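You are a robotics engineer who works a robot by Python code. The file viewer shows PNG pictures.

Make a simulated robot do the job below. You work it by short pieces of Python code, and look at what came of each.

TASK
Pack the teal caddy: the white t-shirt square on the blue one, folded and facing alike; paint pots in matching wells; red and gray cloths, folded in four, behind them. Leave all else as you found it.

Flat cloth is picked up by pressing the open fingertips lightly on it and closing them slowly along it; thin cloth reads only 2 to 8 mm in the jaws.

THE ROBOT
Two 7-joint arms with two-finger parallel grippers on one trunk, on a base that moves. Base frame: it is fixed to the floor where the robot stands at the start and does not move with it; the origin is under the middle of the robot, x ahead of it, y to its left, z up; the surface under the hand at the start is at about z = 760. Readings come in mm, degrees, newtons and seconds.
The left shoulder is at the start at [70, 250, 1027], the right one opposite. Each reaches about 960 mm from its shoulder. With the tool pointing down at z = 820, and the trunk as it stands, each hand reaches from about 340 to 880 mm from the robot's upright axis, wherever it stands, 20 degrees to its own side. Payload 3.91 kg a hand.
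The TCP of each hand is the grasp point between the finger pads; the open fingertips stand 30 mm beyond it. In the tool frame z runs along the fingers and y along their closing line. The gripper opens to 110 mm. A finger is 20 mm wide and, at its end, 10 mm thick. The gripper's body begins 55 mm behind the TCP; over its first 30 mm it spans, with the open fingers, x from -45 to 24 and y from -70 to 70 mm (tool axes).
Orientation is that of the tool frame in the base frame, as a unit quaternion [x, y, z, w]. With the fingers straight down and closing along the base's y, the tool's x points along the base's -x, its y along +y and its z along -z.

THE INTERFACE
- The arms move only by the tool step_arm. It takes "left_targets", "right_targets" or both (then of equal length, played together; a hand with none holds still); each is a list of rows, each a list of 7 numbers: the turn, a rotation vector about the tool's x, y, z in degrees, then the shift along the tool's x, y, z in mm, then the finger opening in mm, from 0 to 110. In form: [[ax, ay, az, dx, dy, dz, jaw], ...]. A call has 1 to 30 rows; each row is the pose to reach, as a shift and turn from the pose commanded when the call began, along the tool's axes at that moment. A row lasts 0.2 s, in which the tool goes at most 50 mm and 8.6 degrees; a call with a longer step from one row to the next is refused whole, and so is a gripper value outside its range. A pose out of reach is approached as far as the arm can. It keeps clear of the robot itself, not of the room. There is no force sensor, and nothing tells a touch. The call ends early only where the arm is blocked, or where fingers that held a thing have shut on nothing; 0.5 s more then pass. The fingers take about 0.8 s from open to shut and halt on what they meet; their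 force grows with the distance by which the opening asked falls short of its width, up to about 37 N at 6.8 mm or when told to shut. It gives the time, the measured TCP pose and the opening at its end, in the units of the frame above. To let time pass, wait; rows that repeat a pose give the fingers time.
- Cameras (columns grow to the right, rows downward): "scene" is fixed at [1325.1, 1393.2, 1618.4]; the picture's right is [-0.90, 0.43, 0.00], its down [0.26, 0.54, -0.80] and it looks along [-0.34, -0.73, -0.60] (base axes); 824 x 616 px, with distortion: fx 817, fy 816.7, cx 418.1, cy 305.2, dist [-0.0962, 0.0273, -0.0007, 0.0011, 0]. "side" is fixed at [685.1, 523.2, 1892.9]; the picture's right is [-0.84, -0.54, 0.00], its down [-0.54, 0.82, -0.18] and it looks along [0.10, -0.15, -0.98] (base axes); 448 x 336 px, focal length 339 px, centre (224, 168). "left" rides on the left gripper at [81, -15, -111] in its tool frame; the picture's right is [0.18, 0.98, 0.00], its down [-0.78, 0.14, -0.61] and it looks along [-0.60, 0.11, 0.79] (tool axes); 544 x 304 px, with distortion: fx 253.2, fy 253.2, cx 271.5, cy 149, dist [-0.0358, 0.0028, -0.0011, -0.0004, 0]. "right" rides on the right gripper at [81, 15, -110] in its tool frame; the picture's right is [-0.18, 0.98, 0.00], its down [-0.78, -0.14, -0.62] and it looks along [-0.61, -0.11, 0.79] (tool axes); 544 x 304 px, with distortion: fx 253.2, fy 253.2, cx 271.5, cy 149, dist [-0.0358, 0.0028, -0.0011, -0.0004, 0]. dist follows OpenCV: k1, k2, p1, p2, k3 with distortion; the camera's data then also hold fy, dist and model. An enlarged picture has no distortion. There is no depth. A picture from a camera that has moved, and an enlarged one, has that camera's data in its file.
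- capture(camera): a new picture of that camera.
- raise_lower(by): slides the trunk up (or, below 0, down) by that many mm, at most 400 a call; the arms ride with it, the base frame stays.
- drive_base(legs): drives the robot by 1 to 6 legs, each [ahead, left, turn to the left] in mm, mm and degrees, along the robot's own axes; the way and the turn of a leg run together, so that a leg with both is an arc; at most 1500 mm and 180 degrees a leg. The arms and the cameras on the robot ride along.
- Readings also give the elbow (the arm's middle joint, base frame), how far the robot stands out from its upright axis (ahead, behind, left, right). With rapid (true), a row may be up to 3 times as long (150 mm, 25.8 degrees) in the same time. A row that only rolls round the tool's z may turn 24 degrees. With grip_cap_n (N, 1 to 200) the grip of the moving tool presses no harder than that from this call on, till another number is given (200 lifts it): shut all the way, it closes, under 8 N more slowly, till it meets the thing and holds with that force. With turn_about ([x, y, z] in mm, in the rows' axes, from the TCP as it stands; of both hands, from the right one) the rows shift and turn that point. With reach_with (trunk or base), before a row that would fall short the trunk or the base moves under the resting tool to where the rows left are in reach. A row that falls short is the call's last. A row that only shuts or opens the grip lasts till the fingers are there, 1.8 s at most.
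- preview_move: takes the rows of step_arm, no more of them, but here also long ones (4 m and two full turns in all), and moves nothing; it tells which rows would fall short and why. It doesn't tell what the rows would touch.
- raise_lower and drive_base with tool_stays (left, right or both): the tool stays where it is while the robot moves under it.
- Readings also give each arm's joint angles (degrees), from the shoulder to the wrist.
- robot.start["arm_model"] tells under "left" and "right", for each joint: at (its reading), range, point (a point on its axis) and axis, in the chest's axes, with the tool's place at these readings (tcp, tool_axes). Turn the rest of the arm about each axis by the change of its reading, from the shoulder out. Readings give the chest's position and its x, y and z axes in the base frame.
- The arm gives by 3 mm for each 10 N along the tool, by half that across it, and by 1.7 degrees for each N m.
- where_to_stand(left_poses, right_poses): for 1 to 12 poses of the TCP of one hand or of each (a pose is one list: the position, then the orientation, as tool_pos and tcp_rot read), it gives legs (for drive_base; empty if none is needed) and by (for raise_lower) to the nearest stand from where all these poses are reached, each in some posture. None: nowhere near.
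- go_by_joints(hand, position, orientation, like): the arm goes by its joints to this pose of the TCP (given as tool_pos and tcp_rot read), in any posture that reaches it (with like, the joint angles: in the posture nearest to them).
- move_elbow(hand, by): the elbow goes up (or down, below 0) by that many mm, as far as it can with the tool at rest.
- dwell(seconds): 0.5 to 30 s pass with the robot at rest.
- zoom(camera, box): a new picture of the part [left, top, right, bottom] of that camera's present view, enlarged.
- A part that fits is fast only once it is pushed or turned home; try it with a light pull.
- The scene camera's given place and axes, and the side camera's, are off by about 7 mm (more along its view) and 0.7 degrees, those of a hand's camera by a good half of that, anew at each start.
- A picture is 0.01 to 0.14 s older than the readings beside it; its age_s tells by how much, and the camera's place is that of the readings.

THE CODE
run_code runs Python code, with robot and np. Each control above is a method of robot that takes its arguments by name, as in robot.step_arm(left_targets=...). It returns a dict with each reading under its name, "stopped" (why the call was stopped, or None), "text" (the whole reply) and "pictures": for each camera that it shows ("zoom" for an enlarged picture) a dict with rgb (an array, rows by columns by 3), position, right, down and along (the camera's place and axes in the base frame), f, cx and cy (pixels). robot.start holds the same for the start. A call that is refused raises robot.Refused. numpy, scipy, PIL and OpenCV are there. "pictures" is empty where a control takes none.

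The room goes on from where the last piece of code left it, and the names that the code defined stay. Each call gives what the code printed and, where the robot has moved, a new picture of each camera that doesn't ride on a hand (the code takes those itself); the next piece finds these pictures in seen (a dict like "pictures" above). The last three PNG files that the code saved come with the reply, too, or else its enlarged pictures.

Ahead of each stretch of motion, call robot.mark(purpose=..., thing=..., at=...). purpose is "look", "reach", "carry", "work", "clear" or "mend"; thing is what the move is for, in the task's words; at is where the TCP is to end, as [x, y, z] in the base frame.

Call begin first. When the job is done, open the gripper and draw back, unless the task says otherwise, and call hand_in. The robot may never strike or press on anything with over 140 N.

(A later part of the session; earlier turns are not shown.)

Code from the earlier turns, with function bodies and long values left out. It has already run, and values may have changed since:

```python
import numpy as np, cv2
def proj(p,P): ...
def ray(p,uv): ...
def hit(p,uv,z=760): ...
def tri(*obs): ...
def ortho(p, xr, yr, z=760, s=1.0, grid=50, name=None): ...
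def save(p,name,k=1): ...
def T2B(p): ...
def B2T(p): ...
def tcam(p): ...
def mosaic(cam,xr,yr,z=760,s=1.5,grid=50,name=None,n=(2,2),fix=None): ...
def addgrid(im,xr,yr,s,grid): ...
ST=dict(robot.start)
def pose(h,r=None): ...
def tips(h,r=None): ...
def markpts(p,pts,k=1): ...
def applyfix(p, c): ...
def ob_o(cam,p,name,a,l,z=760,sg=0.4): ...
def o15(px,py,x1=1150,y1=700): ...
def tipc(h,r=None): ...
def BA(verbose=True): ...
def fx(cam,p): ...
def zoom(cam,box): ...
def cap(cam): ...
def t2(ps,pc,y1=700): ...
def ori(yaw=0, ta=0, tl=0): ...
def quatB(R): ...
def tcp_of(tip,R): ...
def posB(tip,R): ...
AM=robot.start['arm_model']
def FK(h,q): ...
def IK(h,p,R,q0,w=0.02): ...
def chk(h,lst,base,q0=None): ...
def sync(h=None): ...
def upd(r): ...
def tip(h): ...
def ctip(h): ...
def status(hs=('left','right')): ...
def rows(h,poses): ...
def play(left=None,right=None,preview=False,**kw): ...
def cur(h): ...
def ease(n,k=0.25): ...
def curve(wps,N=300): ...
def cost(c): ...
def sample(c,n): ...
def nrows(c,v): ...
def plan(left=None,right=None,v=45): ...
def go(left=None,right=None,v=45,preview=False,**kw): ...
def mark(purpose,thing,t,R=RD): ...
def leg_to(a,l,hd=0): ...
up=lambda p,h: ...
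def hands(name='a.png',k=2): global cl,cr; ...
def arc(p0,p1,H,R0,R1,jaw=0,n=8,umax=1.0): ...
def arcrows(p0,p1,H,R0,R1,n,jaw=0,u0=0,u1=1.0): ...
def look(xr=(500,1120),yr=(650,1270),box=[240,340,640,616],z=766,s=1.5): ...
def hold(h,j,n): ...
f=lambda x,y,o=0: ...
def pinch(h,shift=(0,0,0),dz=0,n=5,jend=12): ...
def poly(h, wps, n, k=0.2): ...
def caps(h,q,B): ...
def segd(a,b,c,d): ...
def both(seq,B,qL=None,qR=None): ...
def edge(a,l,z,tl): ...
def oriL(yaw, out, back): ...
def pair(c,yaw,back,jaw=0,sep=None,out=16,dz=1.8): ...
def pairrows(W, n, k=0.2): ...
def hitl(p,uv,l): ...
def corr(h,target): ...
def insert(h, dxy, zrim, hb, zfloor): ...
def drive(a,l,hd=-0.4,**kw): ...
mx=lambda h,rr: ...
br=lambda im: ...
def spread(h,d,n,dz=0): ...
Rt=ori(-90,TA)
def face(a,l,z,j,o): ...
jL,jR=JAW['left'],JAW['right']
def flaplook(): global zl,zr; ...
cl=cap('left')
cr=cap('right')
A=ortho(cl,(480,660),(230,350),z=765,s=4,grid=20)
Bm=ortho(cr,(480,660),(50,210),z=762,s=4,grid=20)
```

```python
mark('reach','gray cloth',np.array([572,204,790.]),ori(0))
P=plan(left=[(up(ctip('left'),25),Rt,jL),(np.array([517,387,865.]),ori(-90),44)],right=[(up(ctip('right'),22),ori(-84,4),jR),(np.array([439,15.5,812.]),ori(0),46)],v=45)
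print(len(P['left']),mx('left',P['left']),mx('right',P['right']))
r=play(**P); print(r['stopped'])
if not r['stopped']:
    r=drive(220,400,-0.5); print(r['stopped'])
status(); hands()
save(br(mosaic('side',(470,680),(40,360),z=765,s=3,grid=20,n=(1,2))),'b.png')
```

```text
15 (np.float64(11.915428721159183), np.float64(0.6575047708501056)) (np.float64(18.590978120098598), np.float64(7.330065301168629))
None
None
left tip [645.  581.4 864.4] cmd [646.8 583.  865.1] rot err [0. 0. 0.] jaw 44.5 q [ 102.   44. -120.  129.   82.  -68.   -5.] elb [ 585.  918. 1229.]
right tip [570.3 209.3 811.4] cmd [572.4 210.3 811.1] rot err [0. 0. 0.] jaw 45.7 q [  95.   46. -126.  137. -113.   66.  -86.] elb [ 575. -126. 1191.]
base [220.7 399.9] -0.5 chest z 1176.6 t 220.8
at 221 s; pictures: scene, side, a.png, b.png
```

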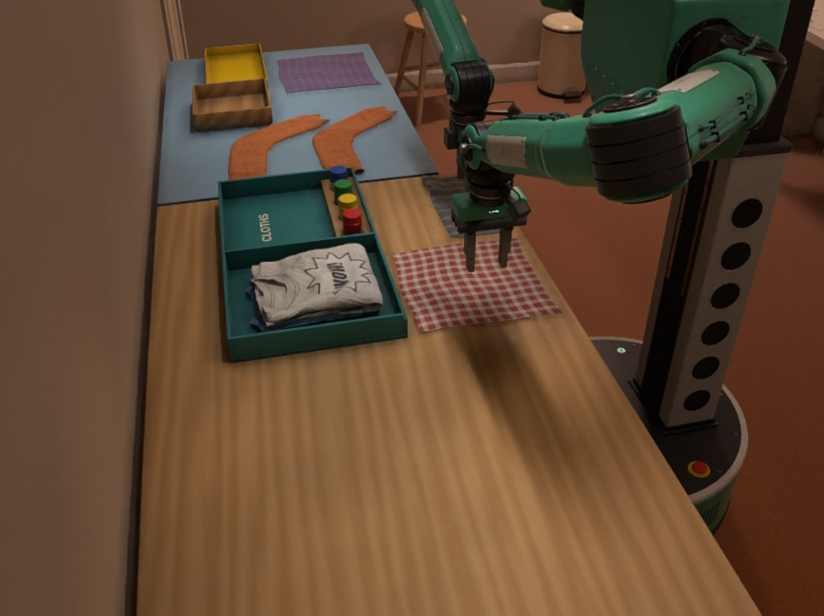

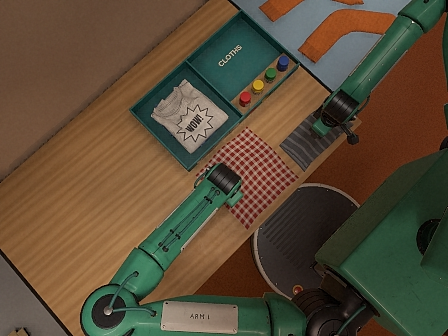

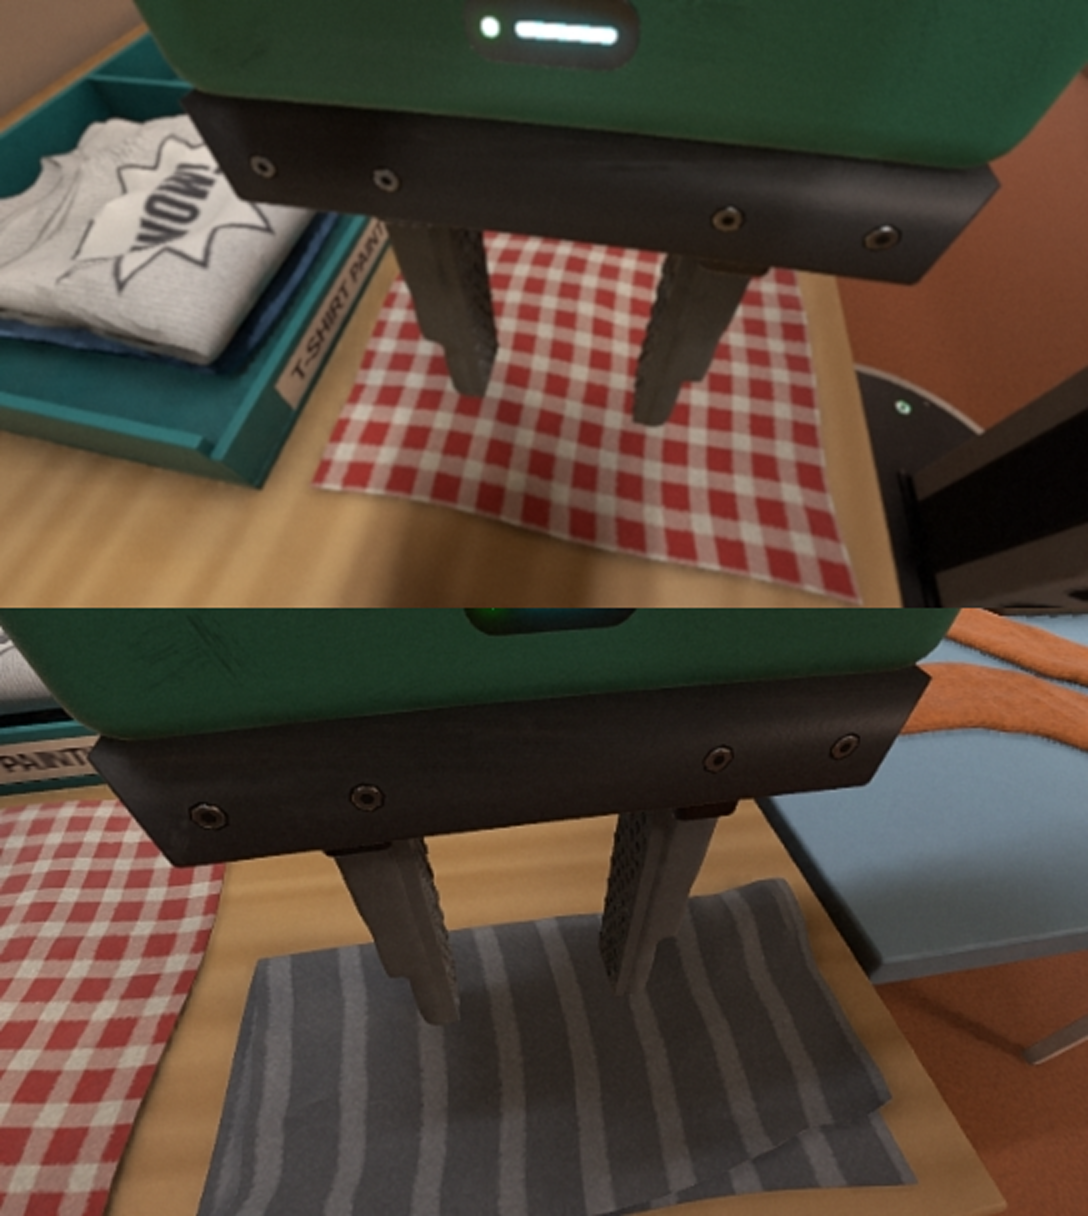

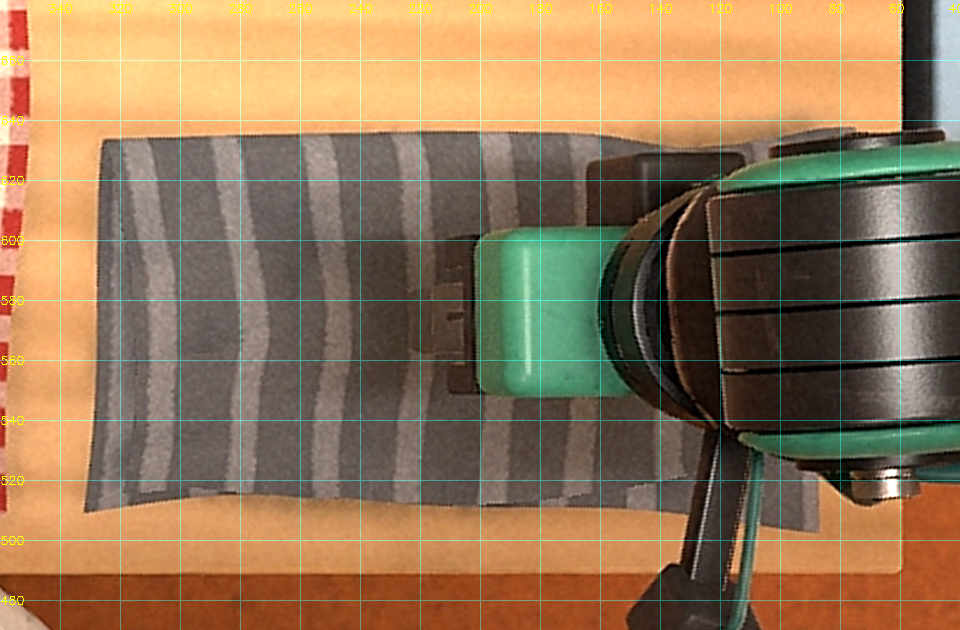

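```python
save(br(ortho(cr,(470,680),(40,360),z=762,s=3,grid=20)),'b.png')
```

```text
at 221 s; pictures: b.png
```

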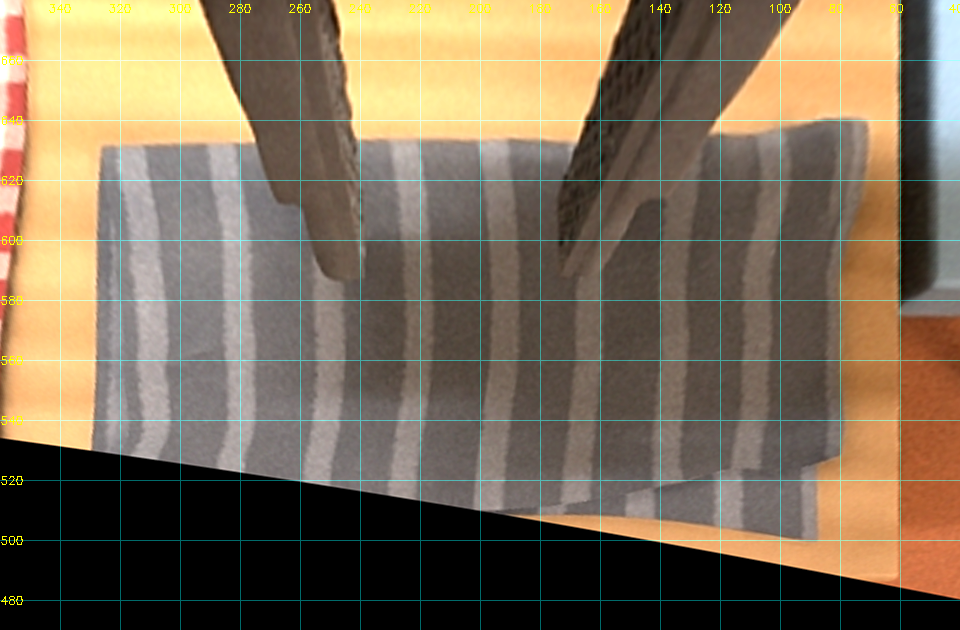

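```python
oR=ctip('right')-tip('right'); tR=np.array([573,203,758.5])
mark('reach','gray cloth',tR,ori(0))
r=go(right=[(up(tR,16)+oR,ori(0),46),(tR+oR,ori(0),46)],v=16); print(r['stopped']); status(('right',)); print('press',(tip('right')-tR).round(1))
cr=cap('right'); save(br(cr['rgb'][::-1,::-1]),'a.png',2)
```

```text
None
right tip [572.3 202.4 760.5] cmd [575.  204.1 758.2] rot err [-0.1  0.1  0.3] jaw 45.7 q [  86.   47. -125.  133. -120.   65.  -87.] elb [ 571. -130. 1146.]
base [220.7 399.9] -0.5 chest z 1176.2 t 222.0
press [-0.7 -0.6  2. ]
at 222 s; pictures: scene, side, a.png
```

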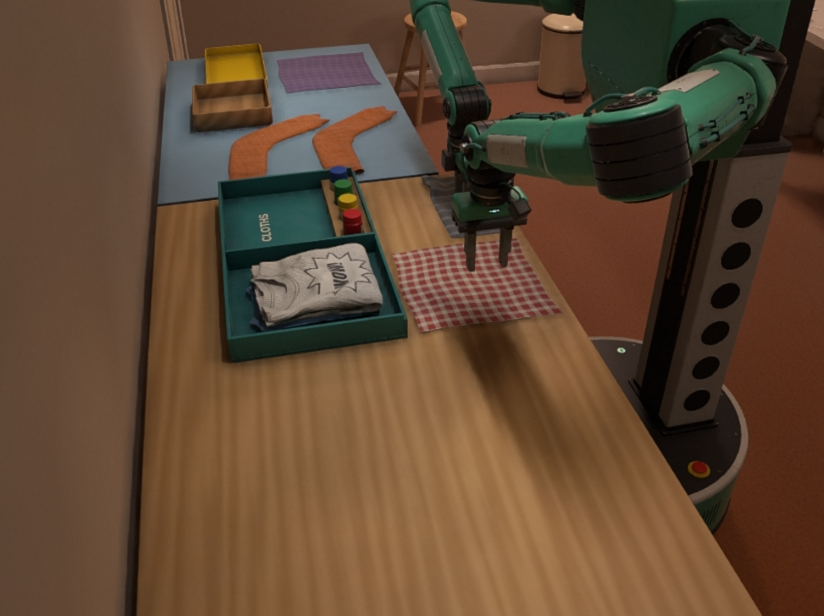

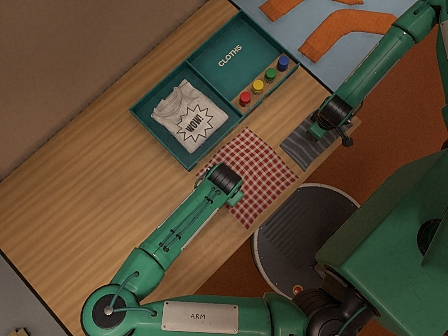

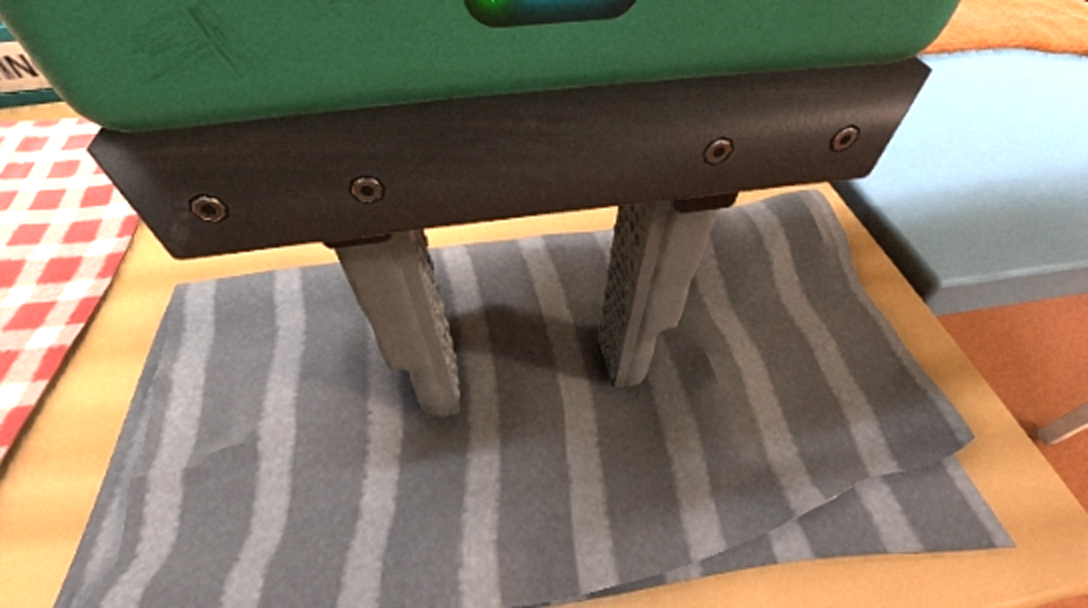

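```python
mark('work','gray cloth',tR,ori(0))
r=play(right=pinch('right',dz=-2,n=7)); print(r['stopped']); status(('right',))
cr=cap('right'); save(br(cr['rgb'][::-1,::-1]),'a.png',2)
save(br(mosaic('side',(470,680),(40,360),z=765,s=3,grid=20,n=(1,2))),'b.png')
```

```text
None
right tip [572.3 203.  760.4] cmd [575.  204.1 756.2] rot err [ 0.2 -0.3  0. ] jaw 8.7 q [  86.   47. -125.  133. -120.   65.  -87.] elb [ 570. -130. 1145.]
base [220.7 400. ] -0.5 chest z 1176.2 t 224.3
at 224 s; pictures: scene, side, a.png, b.png
```

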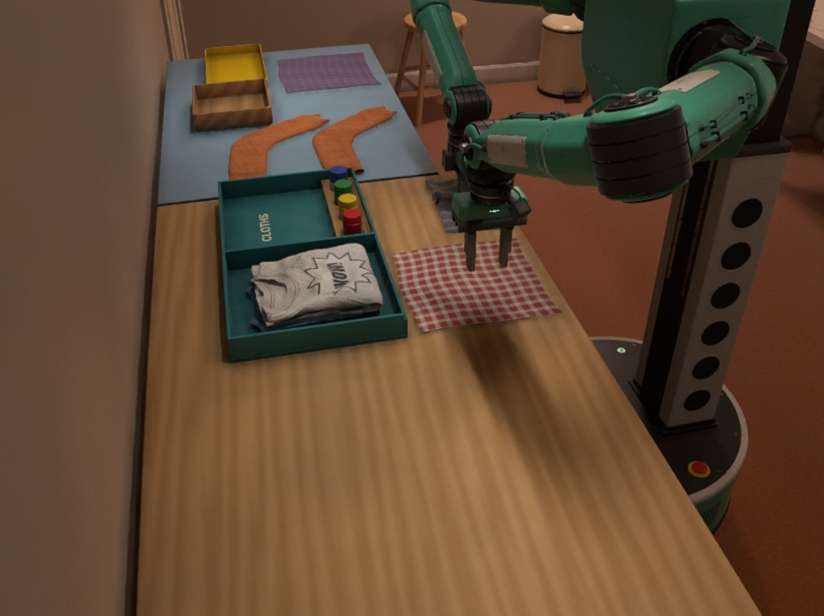

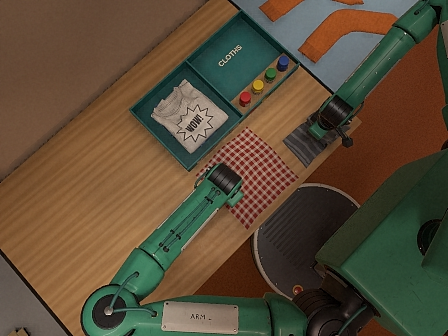

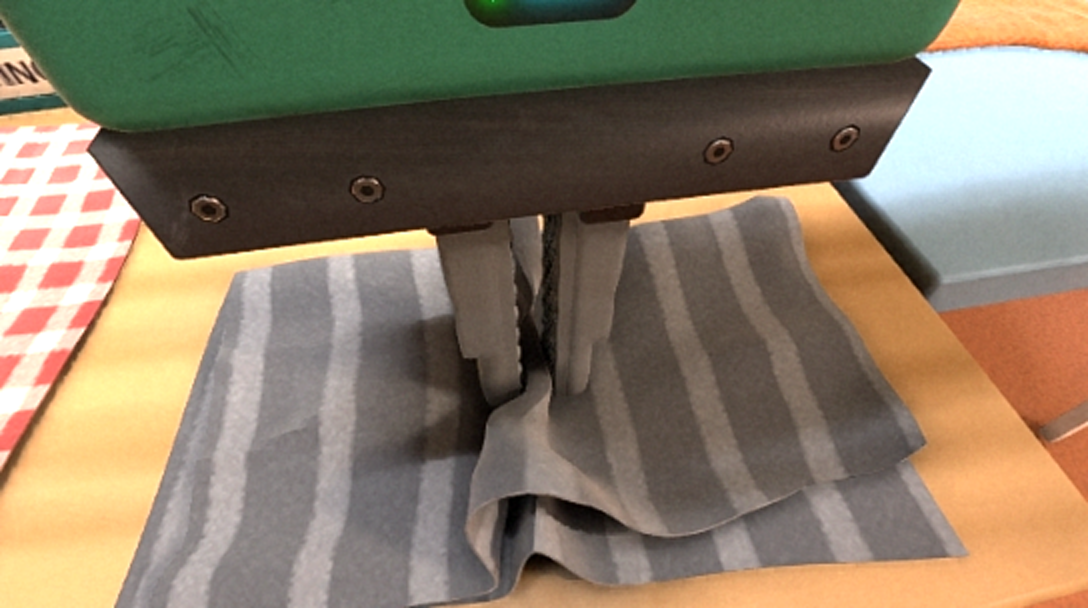

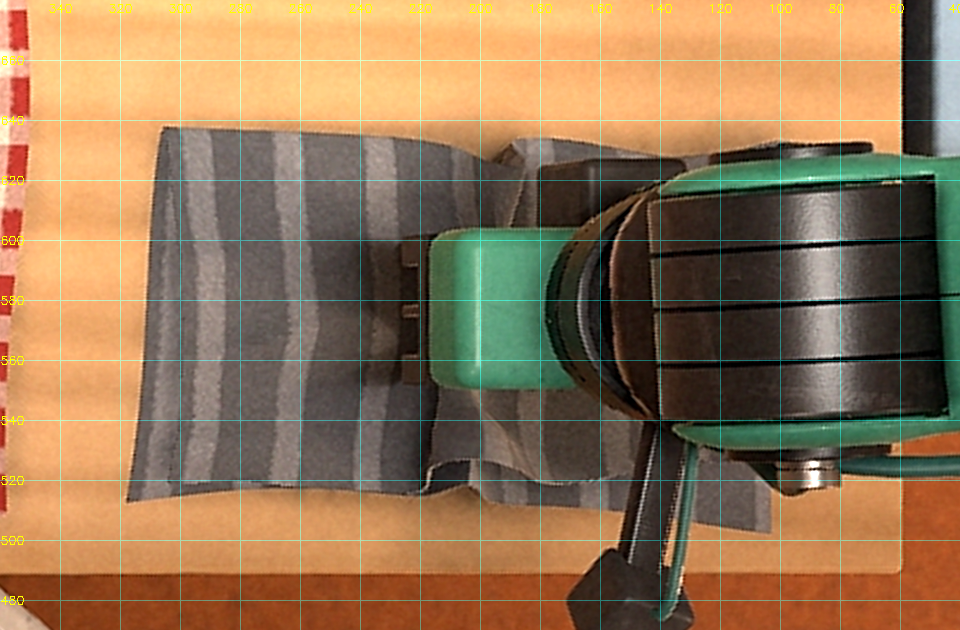

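```python
mark('carry','gray cloth',np.array([1000,146,775.]),ori(-90))
W=[(np.array([576,204,820.]),ori(0),0),(np.array([595,202,895.]),ori(-8),0),(np.array([650,190,955.]),ori(-45),0),(np.array([725,170,972.]),ori(-90),0)]
P=plan(right=W,v=32); print(len(P['right']),mx('right',P['right']))
r=play(**P); print(r['stopped']); status(('right',))
cr=cap('right'); save(br(cr['rgb'][::-1,::-1]),'a.png',2)
uv=proj(cap('scene'),np.array([[725,170,910]]))[0]; zs=zoom('scene',[uv[0]-70,uv[1]-52,uv[0]+70,uv[1]+53]); save(br(zs['rgb']),'c.png')
uv=proj(cap('side'),np.array([[725,170,910]]))[0]; zd=zoom('side',[uv[0]-48,uv[1]-36,uv[0]+48,uv[1]+36]); save(br(zd['rgb']),'b.png',2)
```

```text
24 (np.float64(31.3711039934079), np.float64(5.411866439453692))
None
right tip [721.5 168.4 972.4] cmd [725. 170. 972.] rot err [0.2 0.  0.2] jaw 2.0 q [ 110.   51. -111.  118.  -82.   79.  -26.] elb [ 538. -150. 1258.]
base [220.7 399.9] -0.5 chest z 1176.4 t 230.0
at 231 s; pictures: scene, side, a.png, c.png, b.png
```

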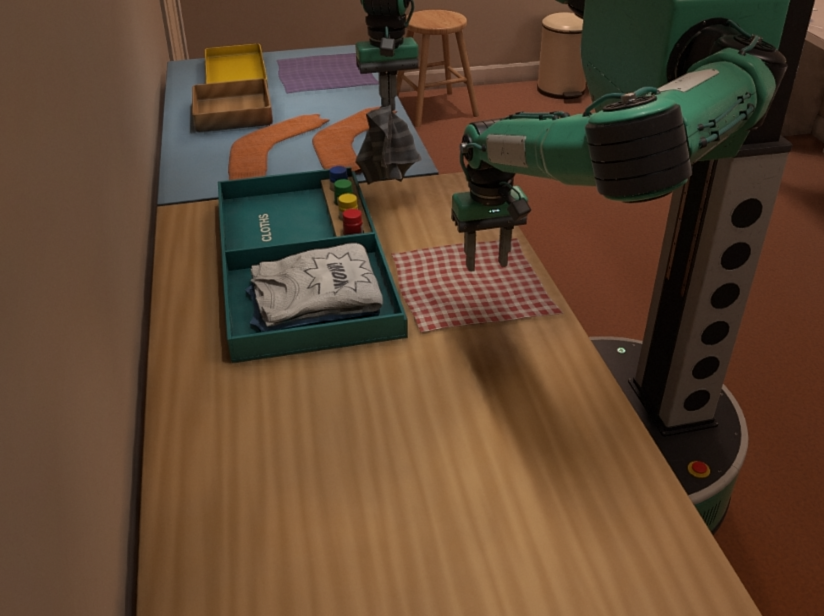

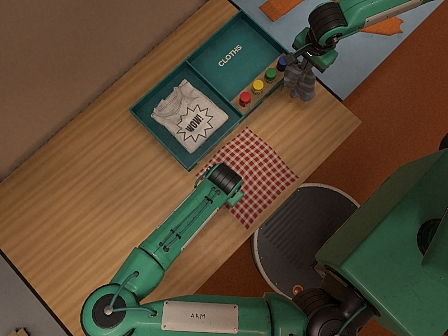

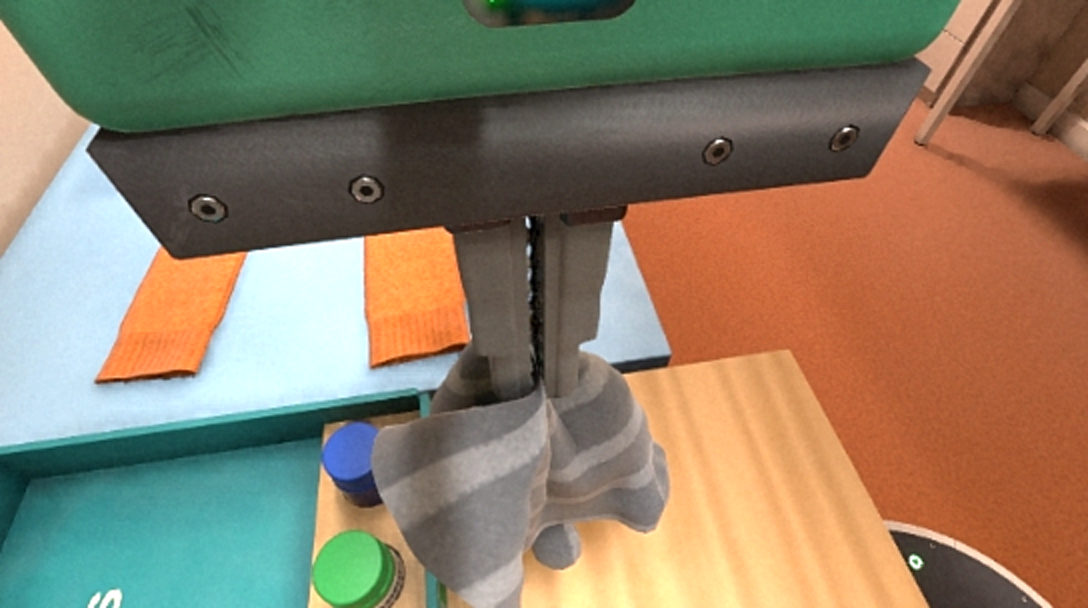

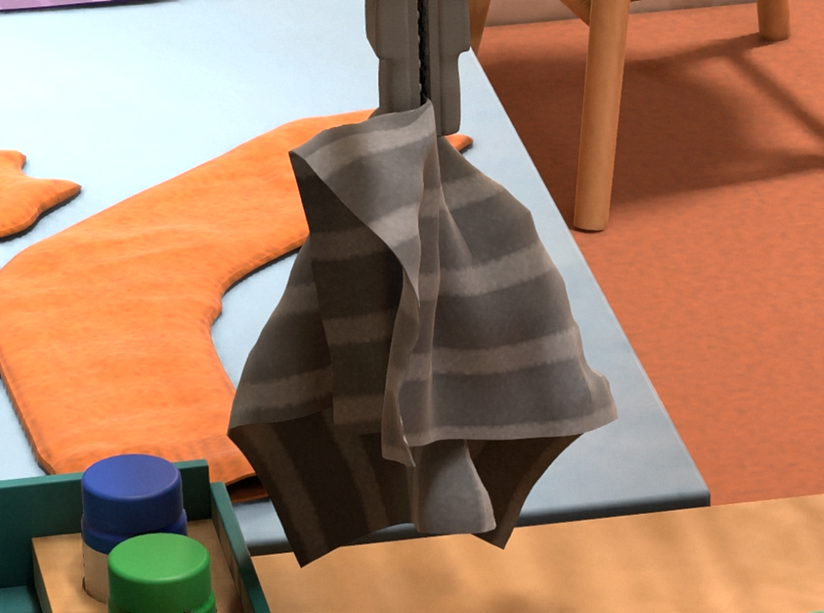

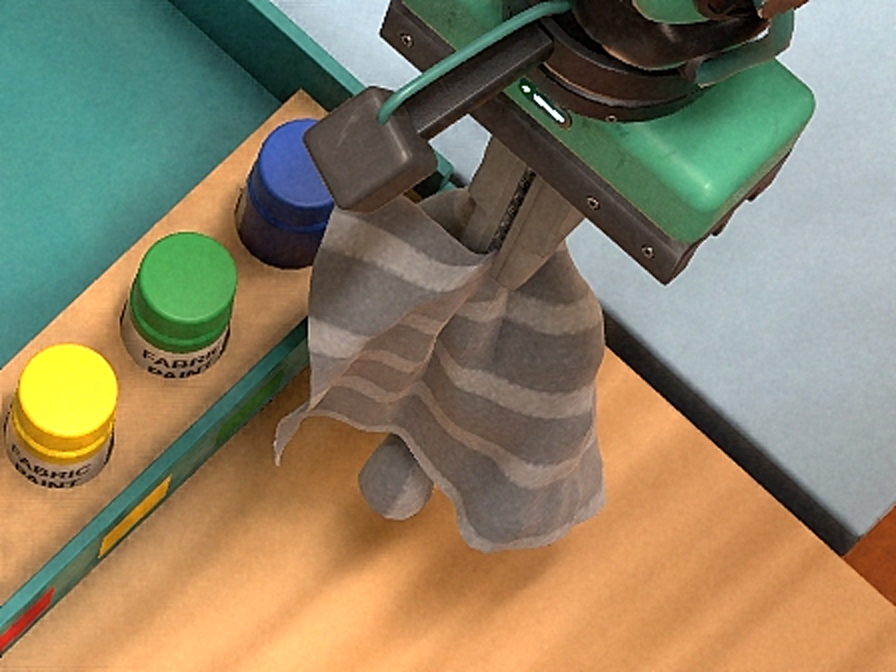

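```python
print('A',tri((zs,(412,465)),(zd,np.array((277,465))/2)))
print('flute tip',tri((zs,(290,152)),(zd,np.array((335,205))/2)))
print('side edge',tri((zs,(617,418)),(zd,np.array((480,550))/2)))
print('lobe',tri((zs,(455,532)),(zd,np.array((385,515))/2)))
for nm,u in (('C',(302,566)),('D',(503,548))):
    print(nm,[hit(zs,u,z).round() for z in (762,780,800)])
zr=zoom('right',[150,0,390,134]); save(br(zr['rgb'][::-1,::-1]),'a.png',2)
cl=cap('left'); save(br(cl['rgb'][::-1,::-1]),'b.png',2)
```

```text
A (array([740.4, 232.8, 882.9]), [array([-0.1, -0. ]), array([0. , 0.1])])
flute tip (array([770.5, 199.4, 982.8]), [array([4.5, 1.8]), array([-1. , -2.4])])
side edge (array([667.8, 207.1, 880.9]), [array([-11.8,  -3.6]), array([2.3, 5.8])])
lobe (array([714.3, 196.6, 834.3]), [array([13.9,  4.2]), array([-2.8, -6.6])])
C [array([754.,  71., 762.]), array([759., 105., 780.]), array([765., 142., 800.])]
D [array([677.,  75., 762.]), array([684., 108., 780.]), array([691., 145., 800.])]
at 231 s; pictures: a.png, b.png
```

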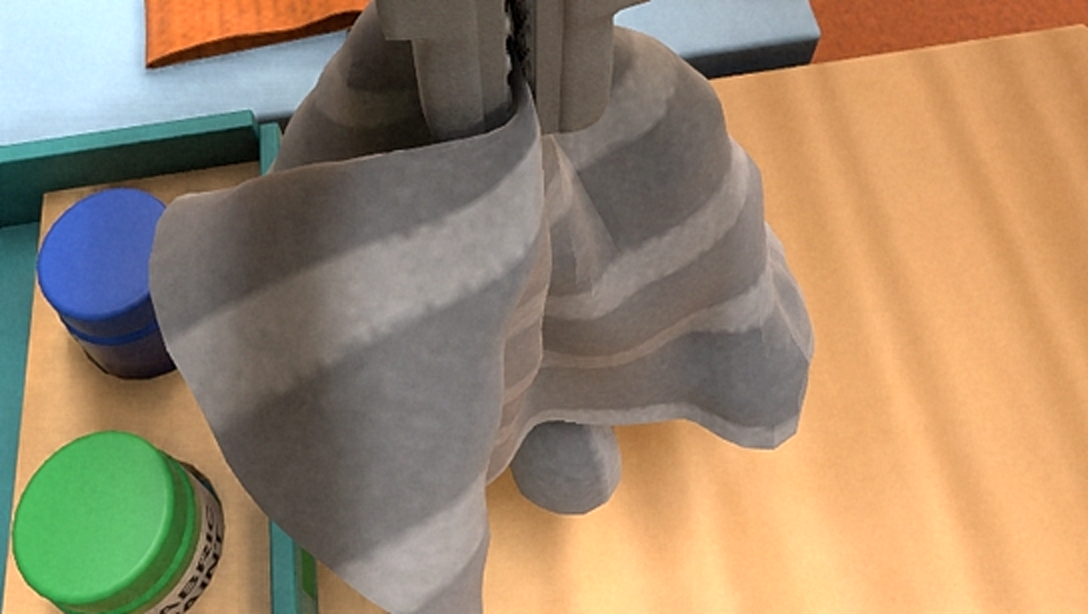

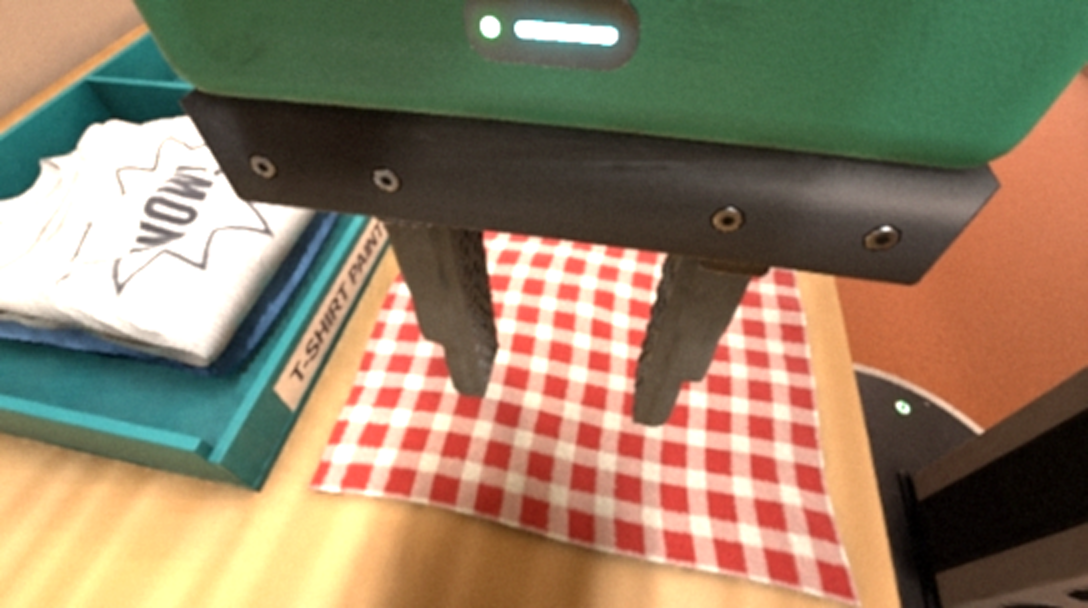

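```python
uv=proj(cap('scene'),np.array([[740,220,905]]))[0]; zs=zoom('scene',[uv[0]-40,uv[1]-30,uv[0]+40,uv[1]+30]); save(br(zs['rgb']),'c.png')
uv=proj(cap('side'),np.array([[740,215,905]]))[0]; zd=zoom('side',[uv[0]-24,uv[1]-18,uv[0]+24,uv[1]+18]); save(br(zd['rgb']),'b.png',2)
cr=cap('right'); print(proj(cr,np.array([[740,233,883]])))
zr=zoom('right',[200,0,340,78]); save(br(zr['rgb']),'a.png',2)
```

```text
[[285.38923175 -21.04710003]]
at 231 s; pictures: c.png, b.png, a.png
```

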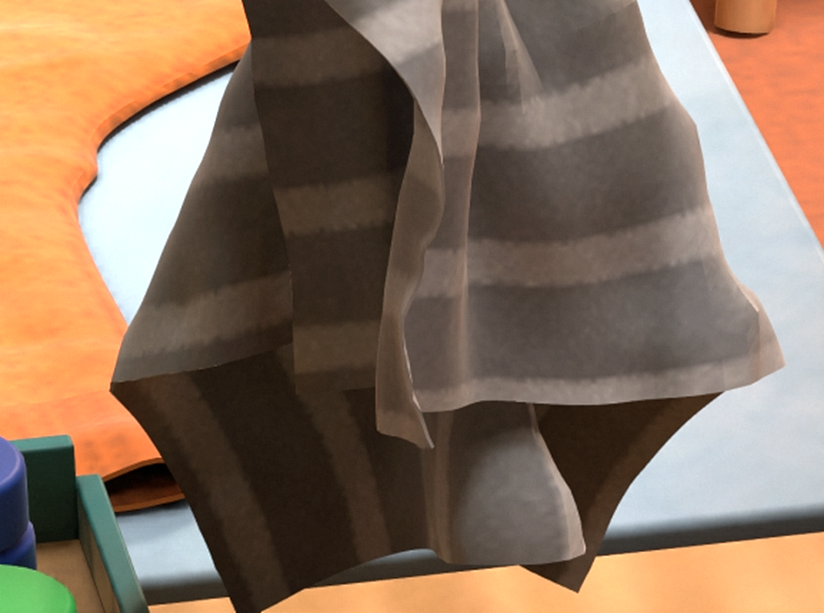

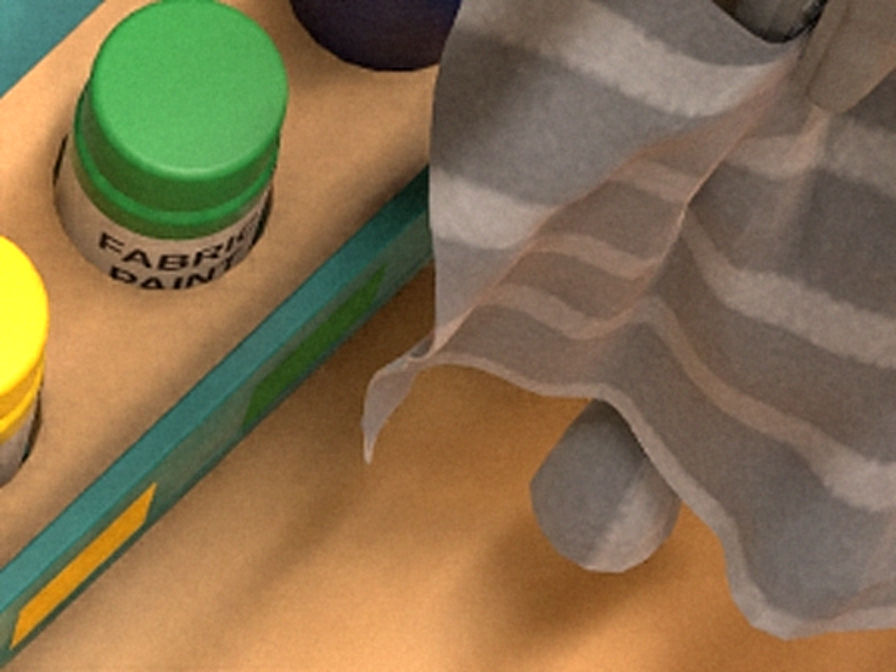

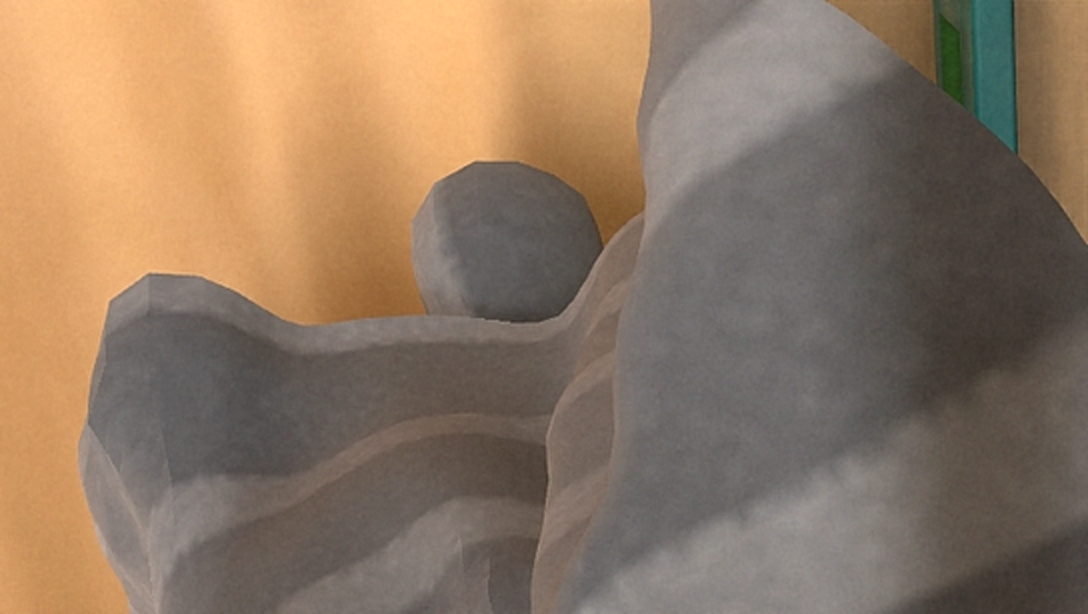

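```python
RA=ori(-90,0,82)
mark('mend','gray cloth',np.array([697,213,967.]),RA)
tRn=ctip('right')+[-45,0,70]
Lw=[(np.array([670,470,925.]),ori(-90,0,40),44),(np.array([698,285,977.]),RA,44)]
P=plan(left=Lw,right=[(tRn,ori(-90),0)],v=42); n=len(P['left']); print(n,mx('left',P['left']))
B0=np.array([220.7,400,1176.4,-0.5])
both([((P['left'][i][0],P['left'][i][1]),(P['right'][i][0],P['right'][i][1])) for i in (0,n//3,2*n//3,-1)]+[((np.array([698,213,967.]),RA),(tRn,ori(-90))),((np.array([690,270,1125.]),ori(-90,0,45)),(np.array([650,100,950.]),ori(-90,0,-60)))],B0)
r=play(**P,preview=True)
```

```text
14 (np.float64(32.54523220131998), np.float64(7.156273188680093))
[648. 579. 868.] [  95.   48. -112.  128.   82.  -72.   -9.] 0.0 [ 106.   50. -108.  117.  -83.   81.  -26.] 0.0 clear 268 (1, 5)
[662. 514. 906.] [  88.   54. -101.  127.   90.  -55.  -19.] 0.0 [ 108.   51. -106.  119.  -81.   84.  -25.] 0.0 clear 267 (4, 5)
[684. 381. 954.] [ 70.  47. -86. 120. 103. -29. -35.] 0.0 [ 112.   53. -105.  121.  -77.   86.  -24.] 0.0 clear 206 (6, 6)
[698. 285. 977.] [ 53.  33. -73. 112. 111. -23. -51.] 0.0 [ 115.   53. -105.  123.  -75.   87.  -23.] 0.0 clear 115 (6, 6)
[698. 213. 967.] [ 57.  24. -79. 106. 103. -17. -43.] 0.0 [ 115.   53. -105.  123.  -75.   86.  -23.] 0.0 clear 70 (6, 6)
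[ 690.  270. 1125.] [ 97.  24. -82. 111. 102. -53.  -2.] 0.0 [  88.   85. -107.  114.  -33.   56.  -91.] 0.0 clear 228 (6, 5)
every row is in reach
at 231 s; pictures: scene, side
```

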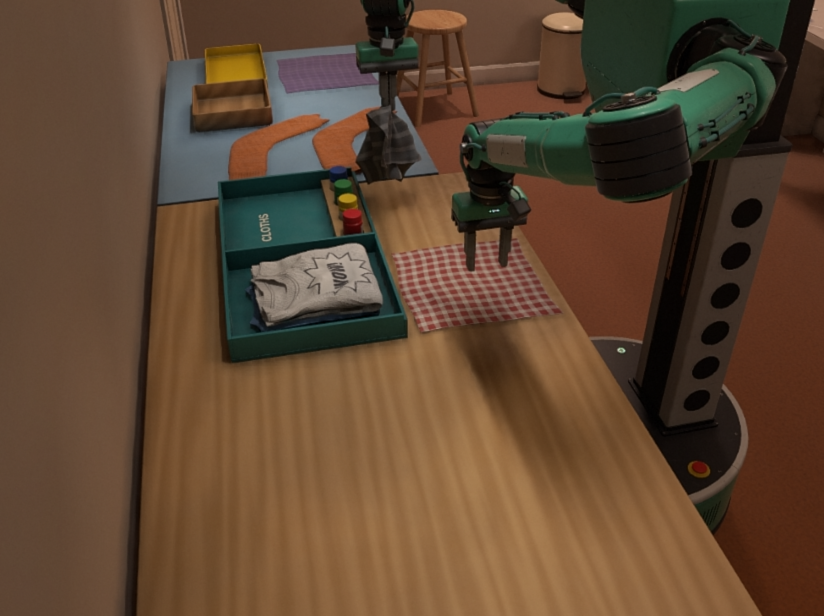

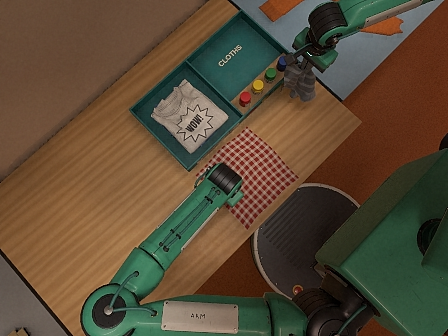

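```python
r=play(**P); print(r['stopped']); status()
cl=cap('left'); save(br(cl['rgb']),'a.png',2)
def views(X,ws=55,wd=36):
    global zs,zd
    uv=proj(cap('scene'),np.array([X],float))[0]; uv[1]=max(uv[1],ws*.75); zs=zoom('scene',[uv[0]-ws,uv[1]-ws*.75,uv[0]+ws,uv[1]+ws*.75]); save(br(zs['rgb']),'c.png')
    uv=proj(cap('side'),np.array([X],float))[0]; uv[1]=max(uv[1],wd*.75); zd=zoom('side',[uv[0]-wd,uv[1]-wd*.75,uv[0]+wd,uv[1]+wd*.75]); save(br(zd['rgb']),'b.png',2)
views([695,225,975])
```

```text
None
left tip [696.2 282.3 976.7] cmd [698. 285. 977.] rot err [ 0.1 -0.1  0.3] jaw 44.5 q [ 60.  34. -82. 113. 117. -16. -54.] elb [ 591.  857. 1010.]
right tip [ 676.5  168.9 1042.8] cmd [ 680.  170. 1042.] rot err [0.3 0.  0.2] jaw 2.0 q [ 117.   54. -107.  124.  -74.   86.  -23.] elb [ 508. -163. 1285.]
base [220.7 400. ] -0.5 chest z 1176.1 t 233.9
at 234 s; pictures: scene, side, a.png, c.png, b.png
```

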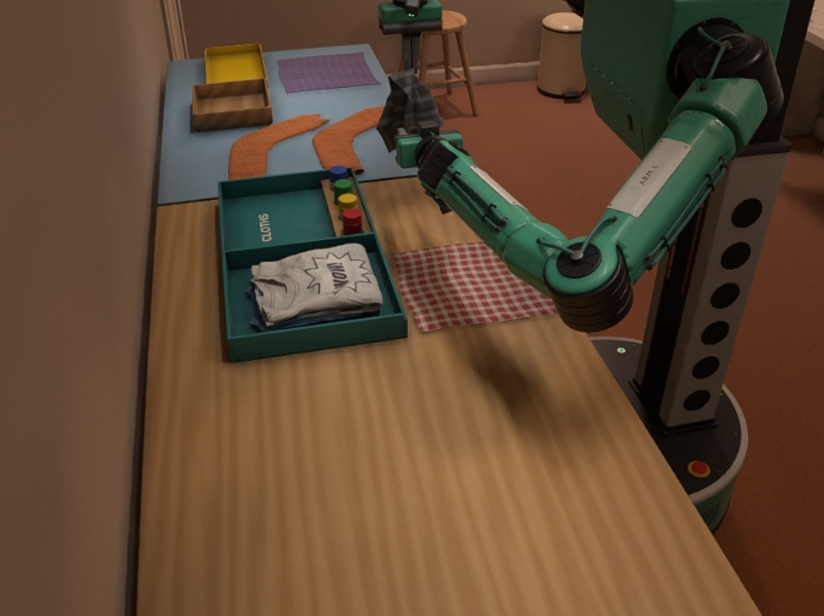

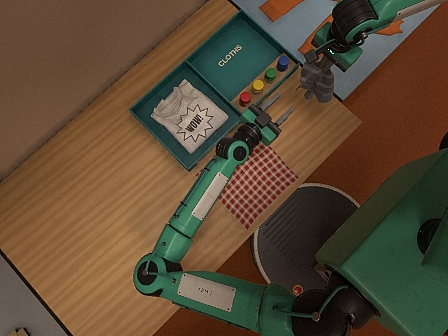

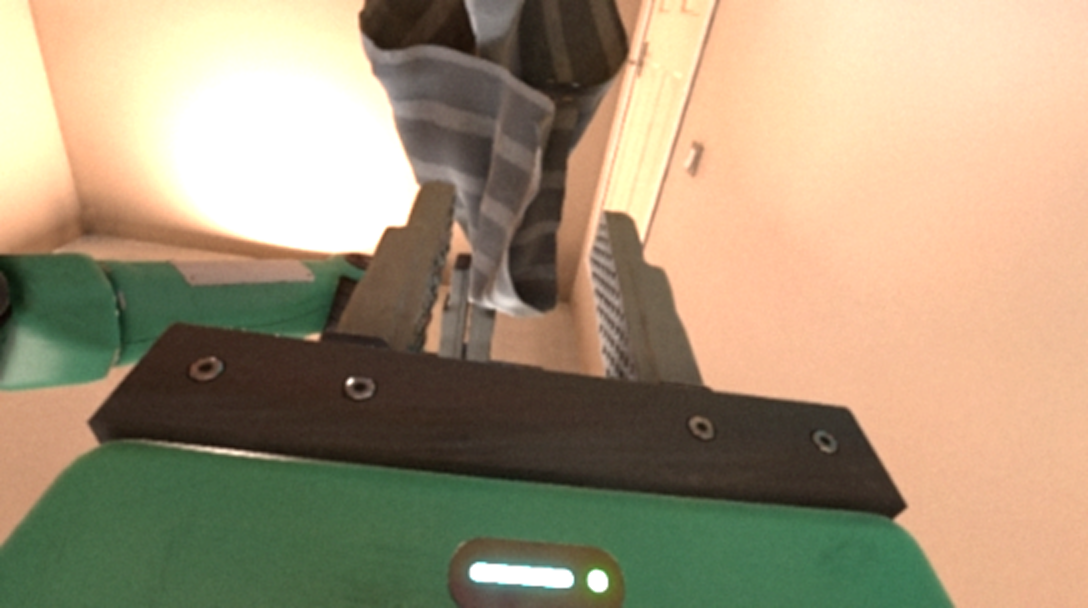

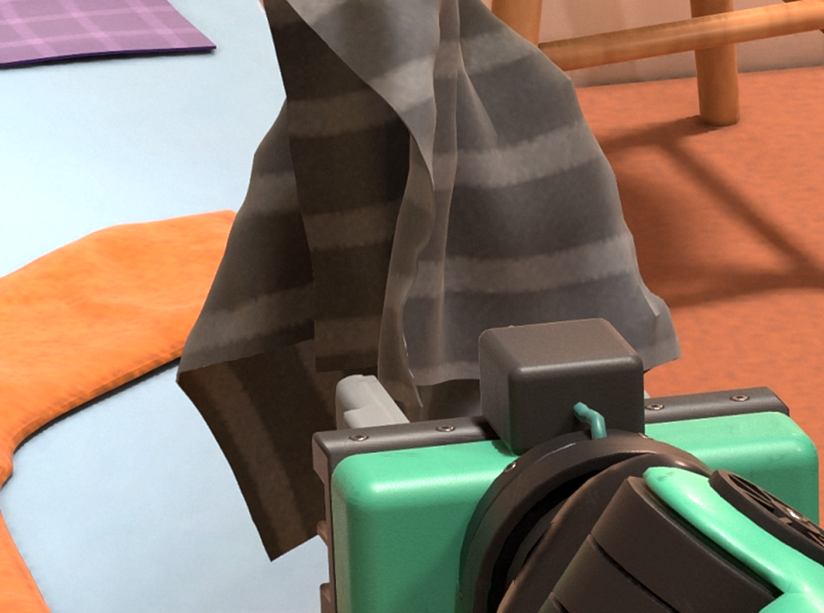

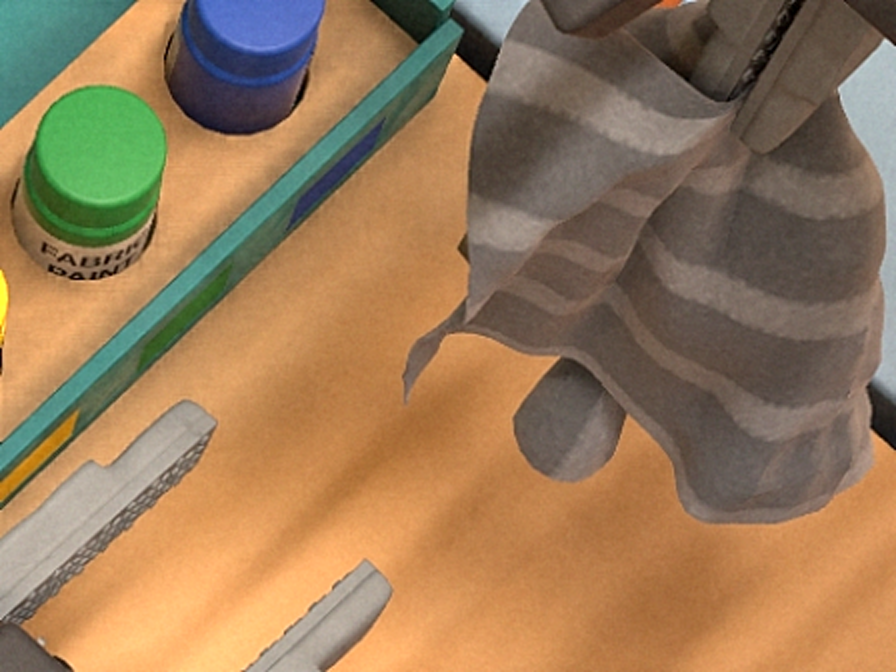

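```python
zl=zoom('left',[200,0,340,110]); save(br(zl['rgb']),'a.png',2)
print(tri((cl,np.array((551,105))/2),(zd,np.array((405,403))/2)))
print('tips side',proj(zd,np.array([tip('left')+[22,0,10],tip('left')+[-22,0,10]]))*2)
print(proj(cl,np.array([[695,233,953.]]))*2, proj(zl,np.array([[695,233,953.]]))*2)
```

```text
(array([699. , 228.6, 944.4]), [array([-2.3, -0.7]), array([-3. , -2.5])])
tips side [[212.77829166 424.02022541]
 [353.28782233 554.72756985]]
[[532.34623135 126.63187858]] [[521.95102366 356.71203057]]
at 234 s; pictures: a.png
```

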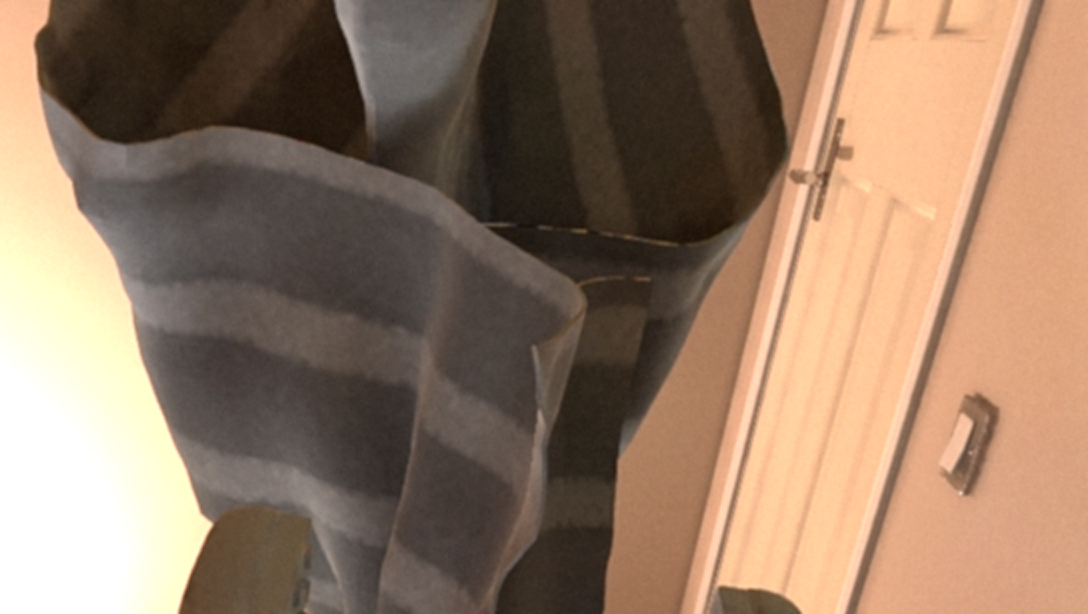

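```python
Ap,res=tri((zl,np.array((533,346))/2),(zd,np.array((405,403))/2)); print(Ap,res)
print('curl',tri((zl,np.array((585,292))/2),(zd,np.array((415,342))/2)))
print('B?',tri((zl,np.array((650,280))/2),(zs,(316,372))))
```

```text
[696.2 231.7 951.6] [array([-0.4, -0.1]), array([-0.2, -0.2])]
curl (array([704.7, 216.1, 945.7]), [array([3.9, 1.3]), array([2. , 1.6])])
B? (array([715.1, 192.2, 945.6]), [array([-1.7,  0.6]), array([-1.8,  1.2])])
at 234 s; pictures: none, as the robot has not moved
```

```python
oL=ctip('left')-tip('left'); tA=np.array([700,209,963.])
r=go(left=[(tA+oL+[0,30,3],RA,38),(tA+oL,RA,30)],v=28); print(r['stopped'])
r=play(left=hold('left',0,3)); print(r['stopped']); status()
zl=zoom('left',[190,30,360,170]); save(br(zl['rgb']),'a.png',2); views([695,225,975])
```

```text
None
None
left tip [699.5 209.6 963. ] cmd [701.8 211.7 963.3] rot err [-0.  -0.2  0.1] jaw 1.9 q [ 64.  24. -88. 106. 115.  -9. -51.] elb [ 630.  792. 1017.]
right tip [ 676.5  168.1 1042.9] cmd [ 680.  170. 1042.] rot err [0.3 0.  0.2] jaw 2.0 q [ 117.   54. -107.  124.  -74.   86.  -23.] elb [ 509. -164. 1286.]
base [220.7 399.9] -0.5 chest z 1177.0 t 237.1
at 238 s; pictures: scene, side, a.png, c.png, b.png
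```

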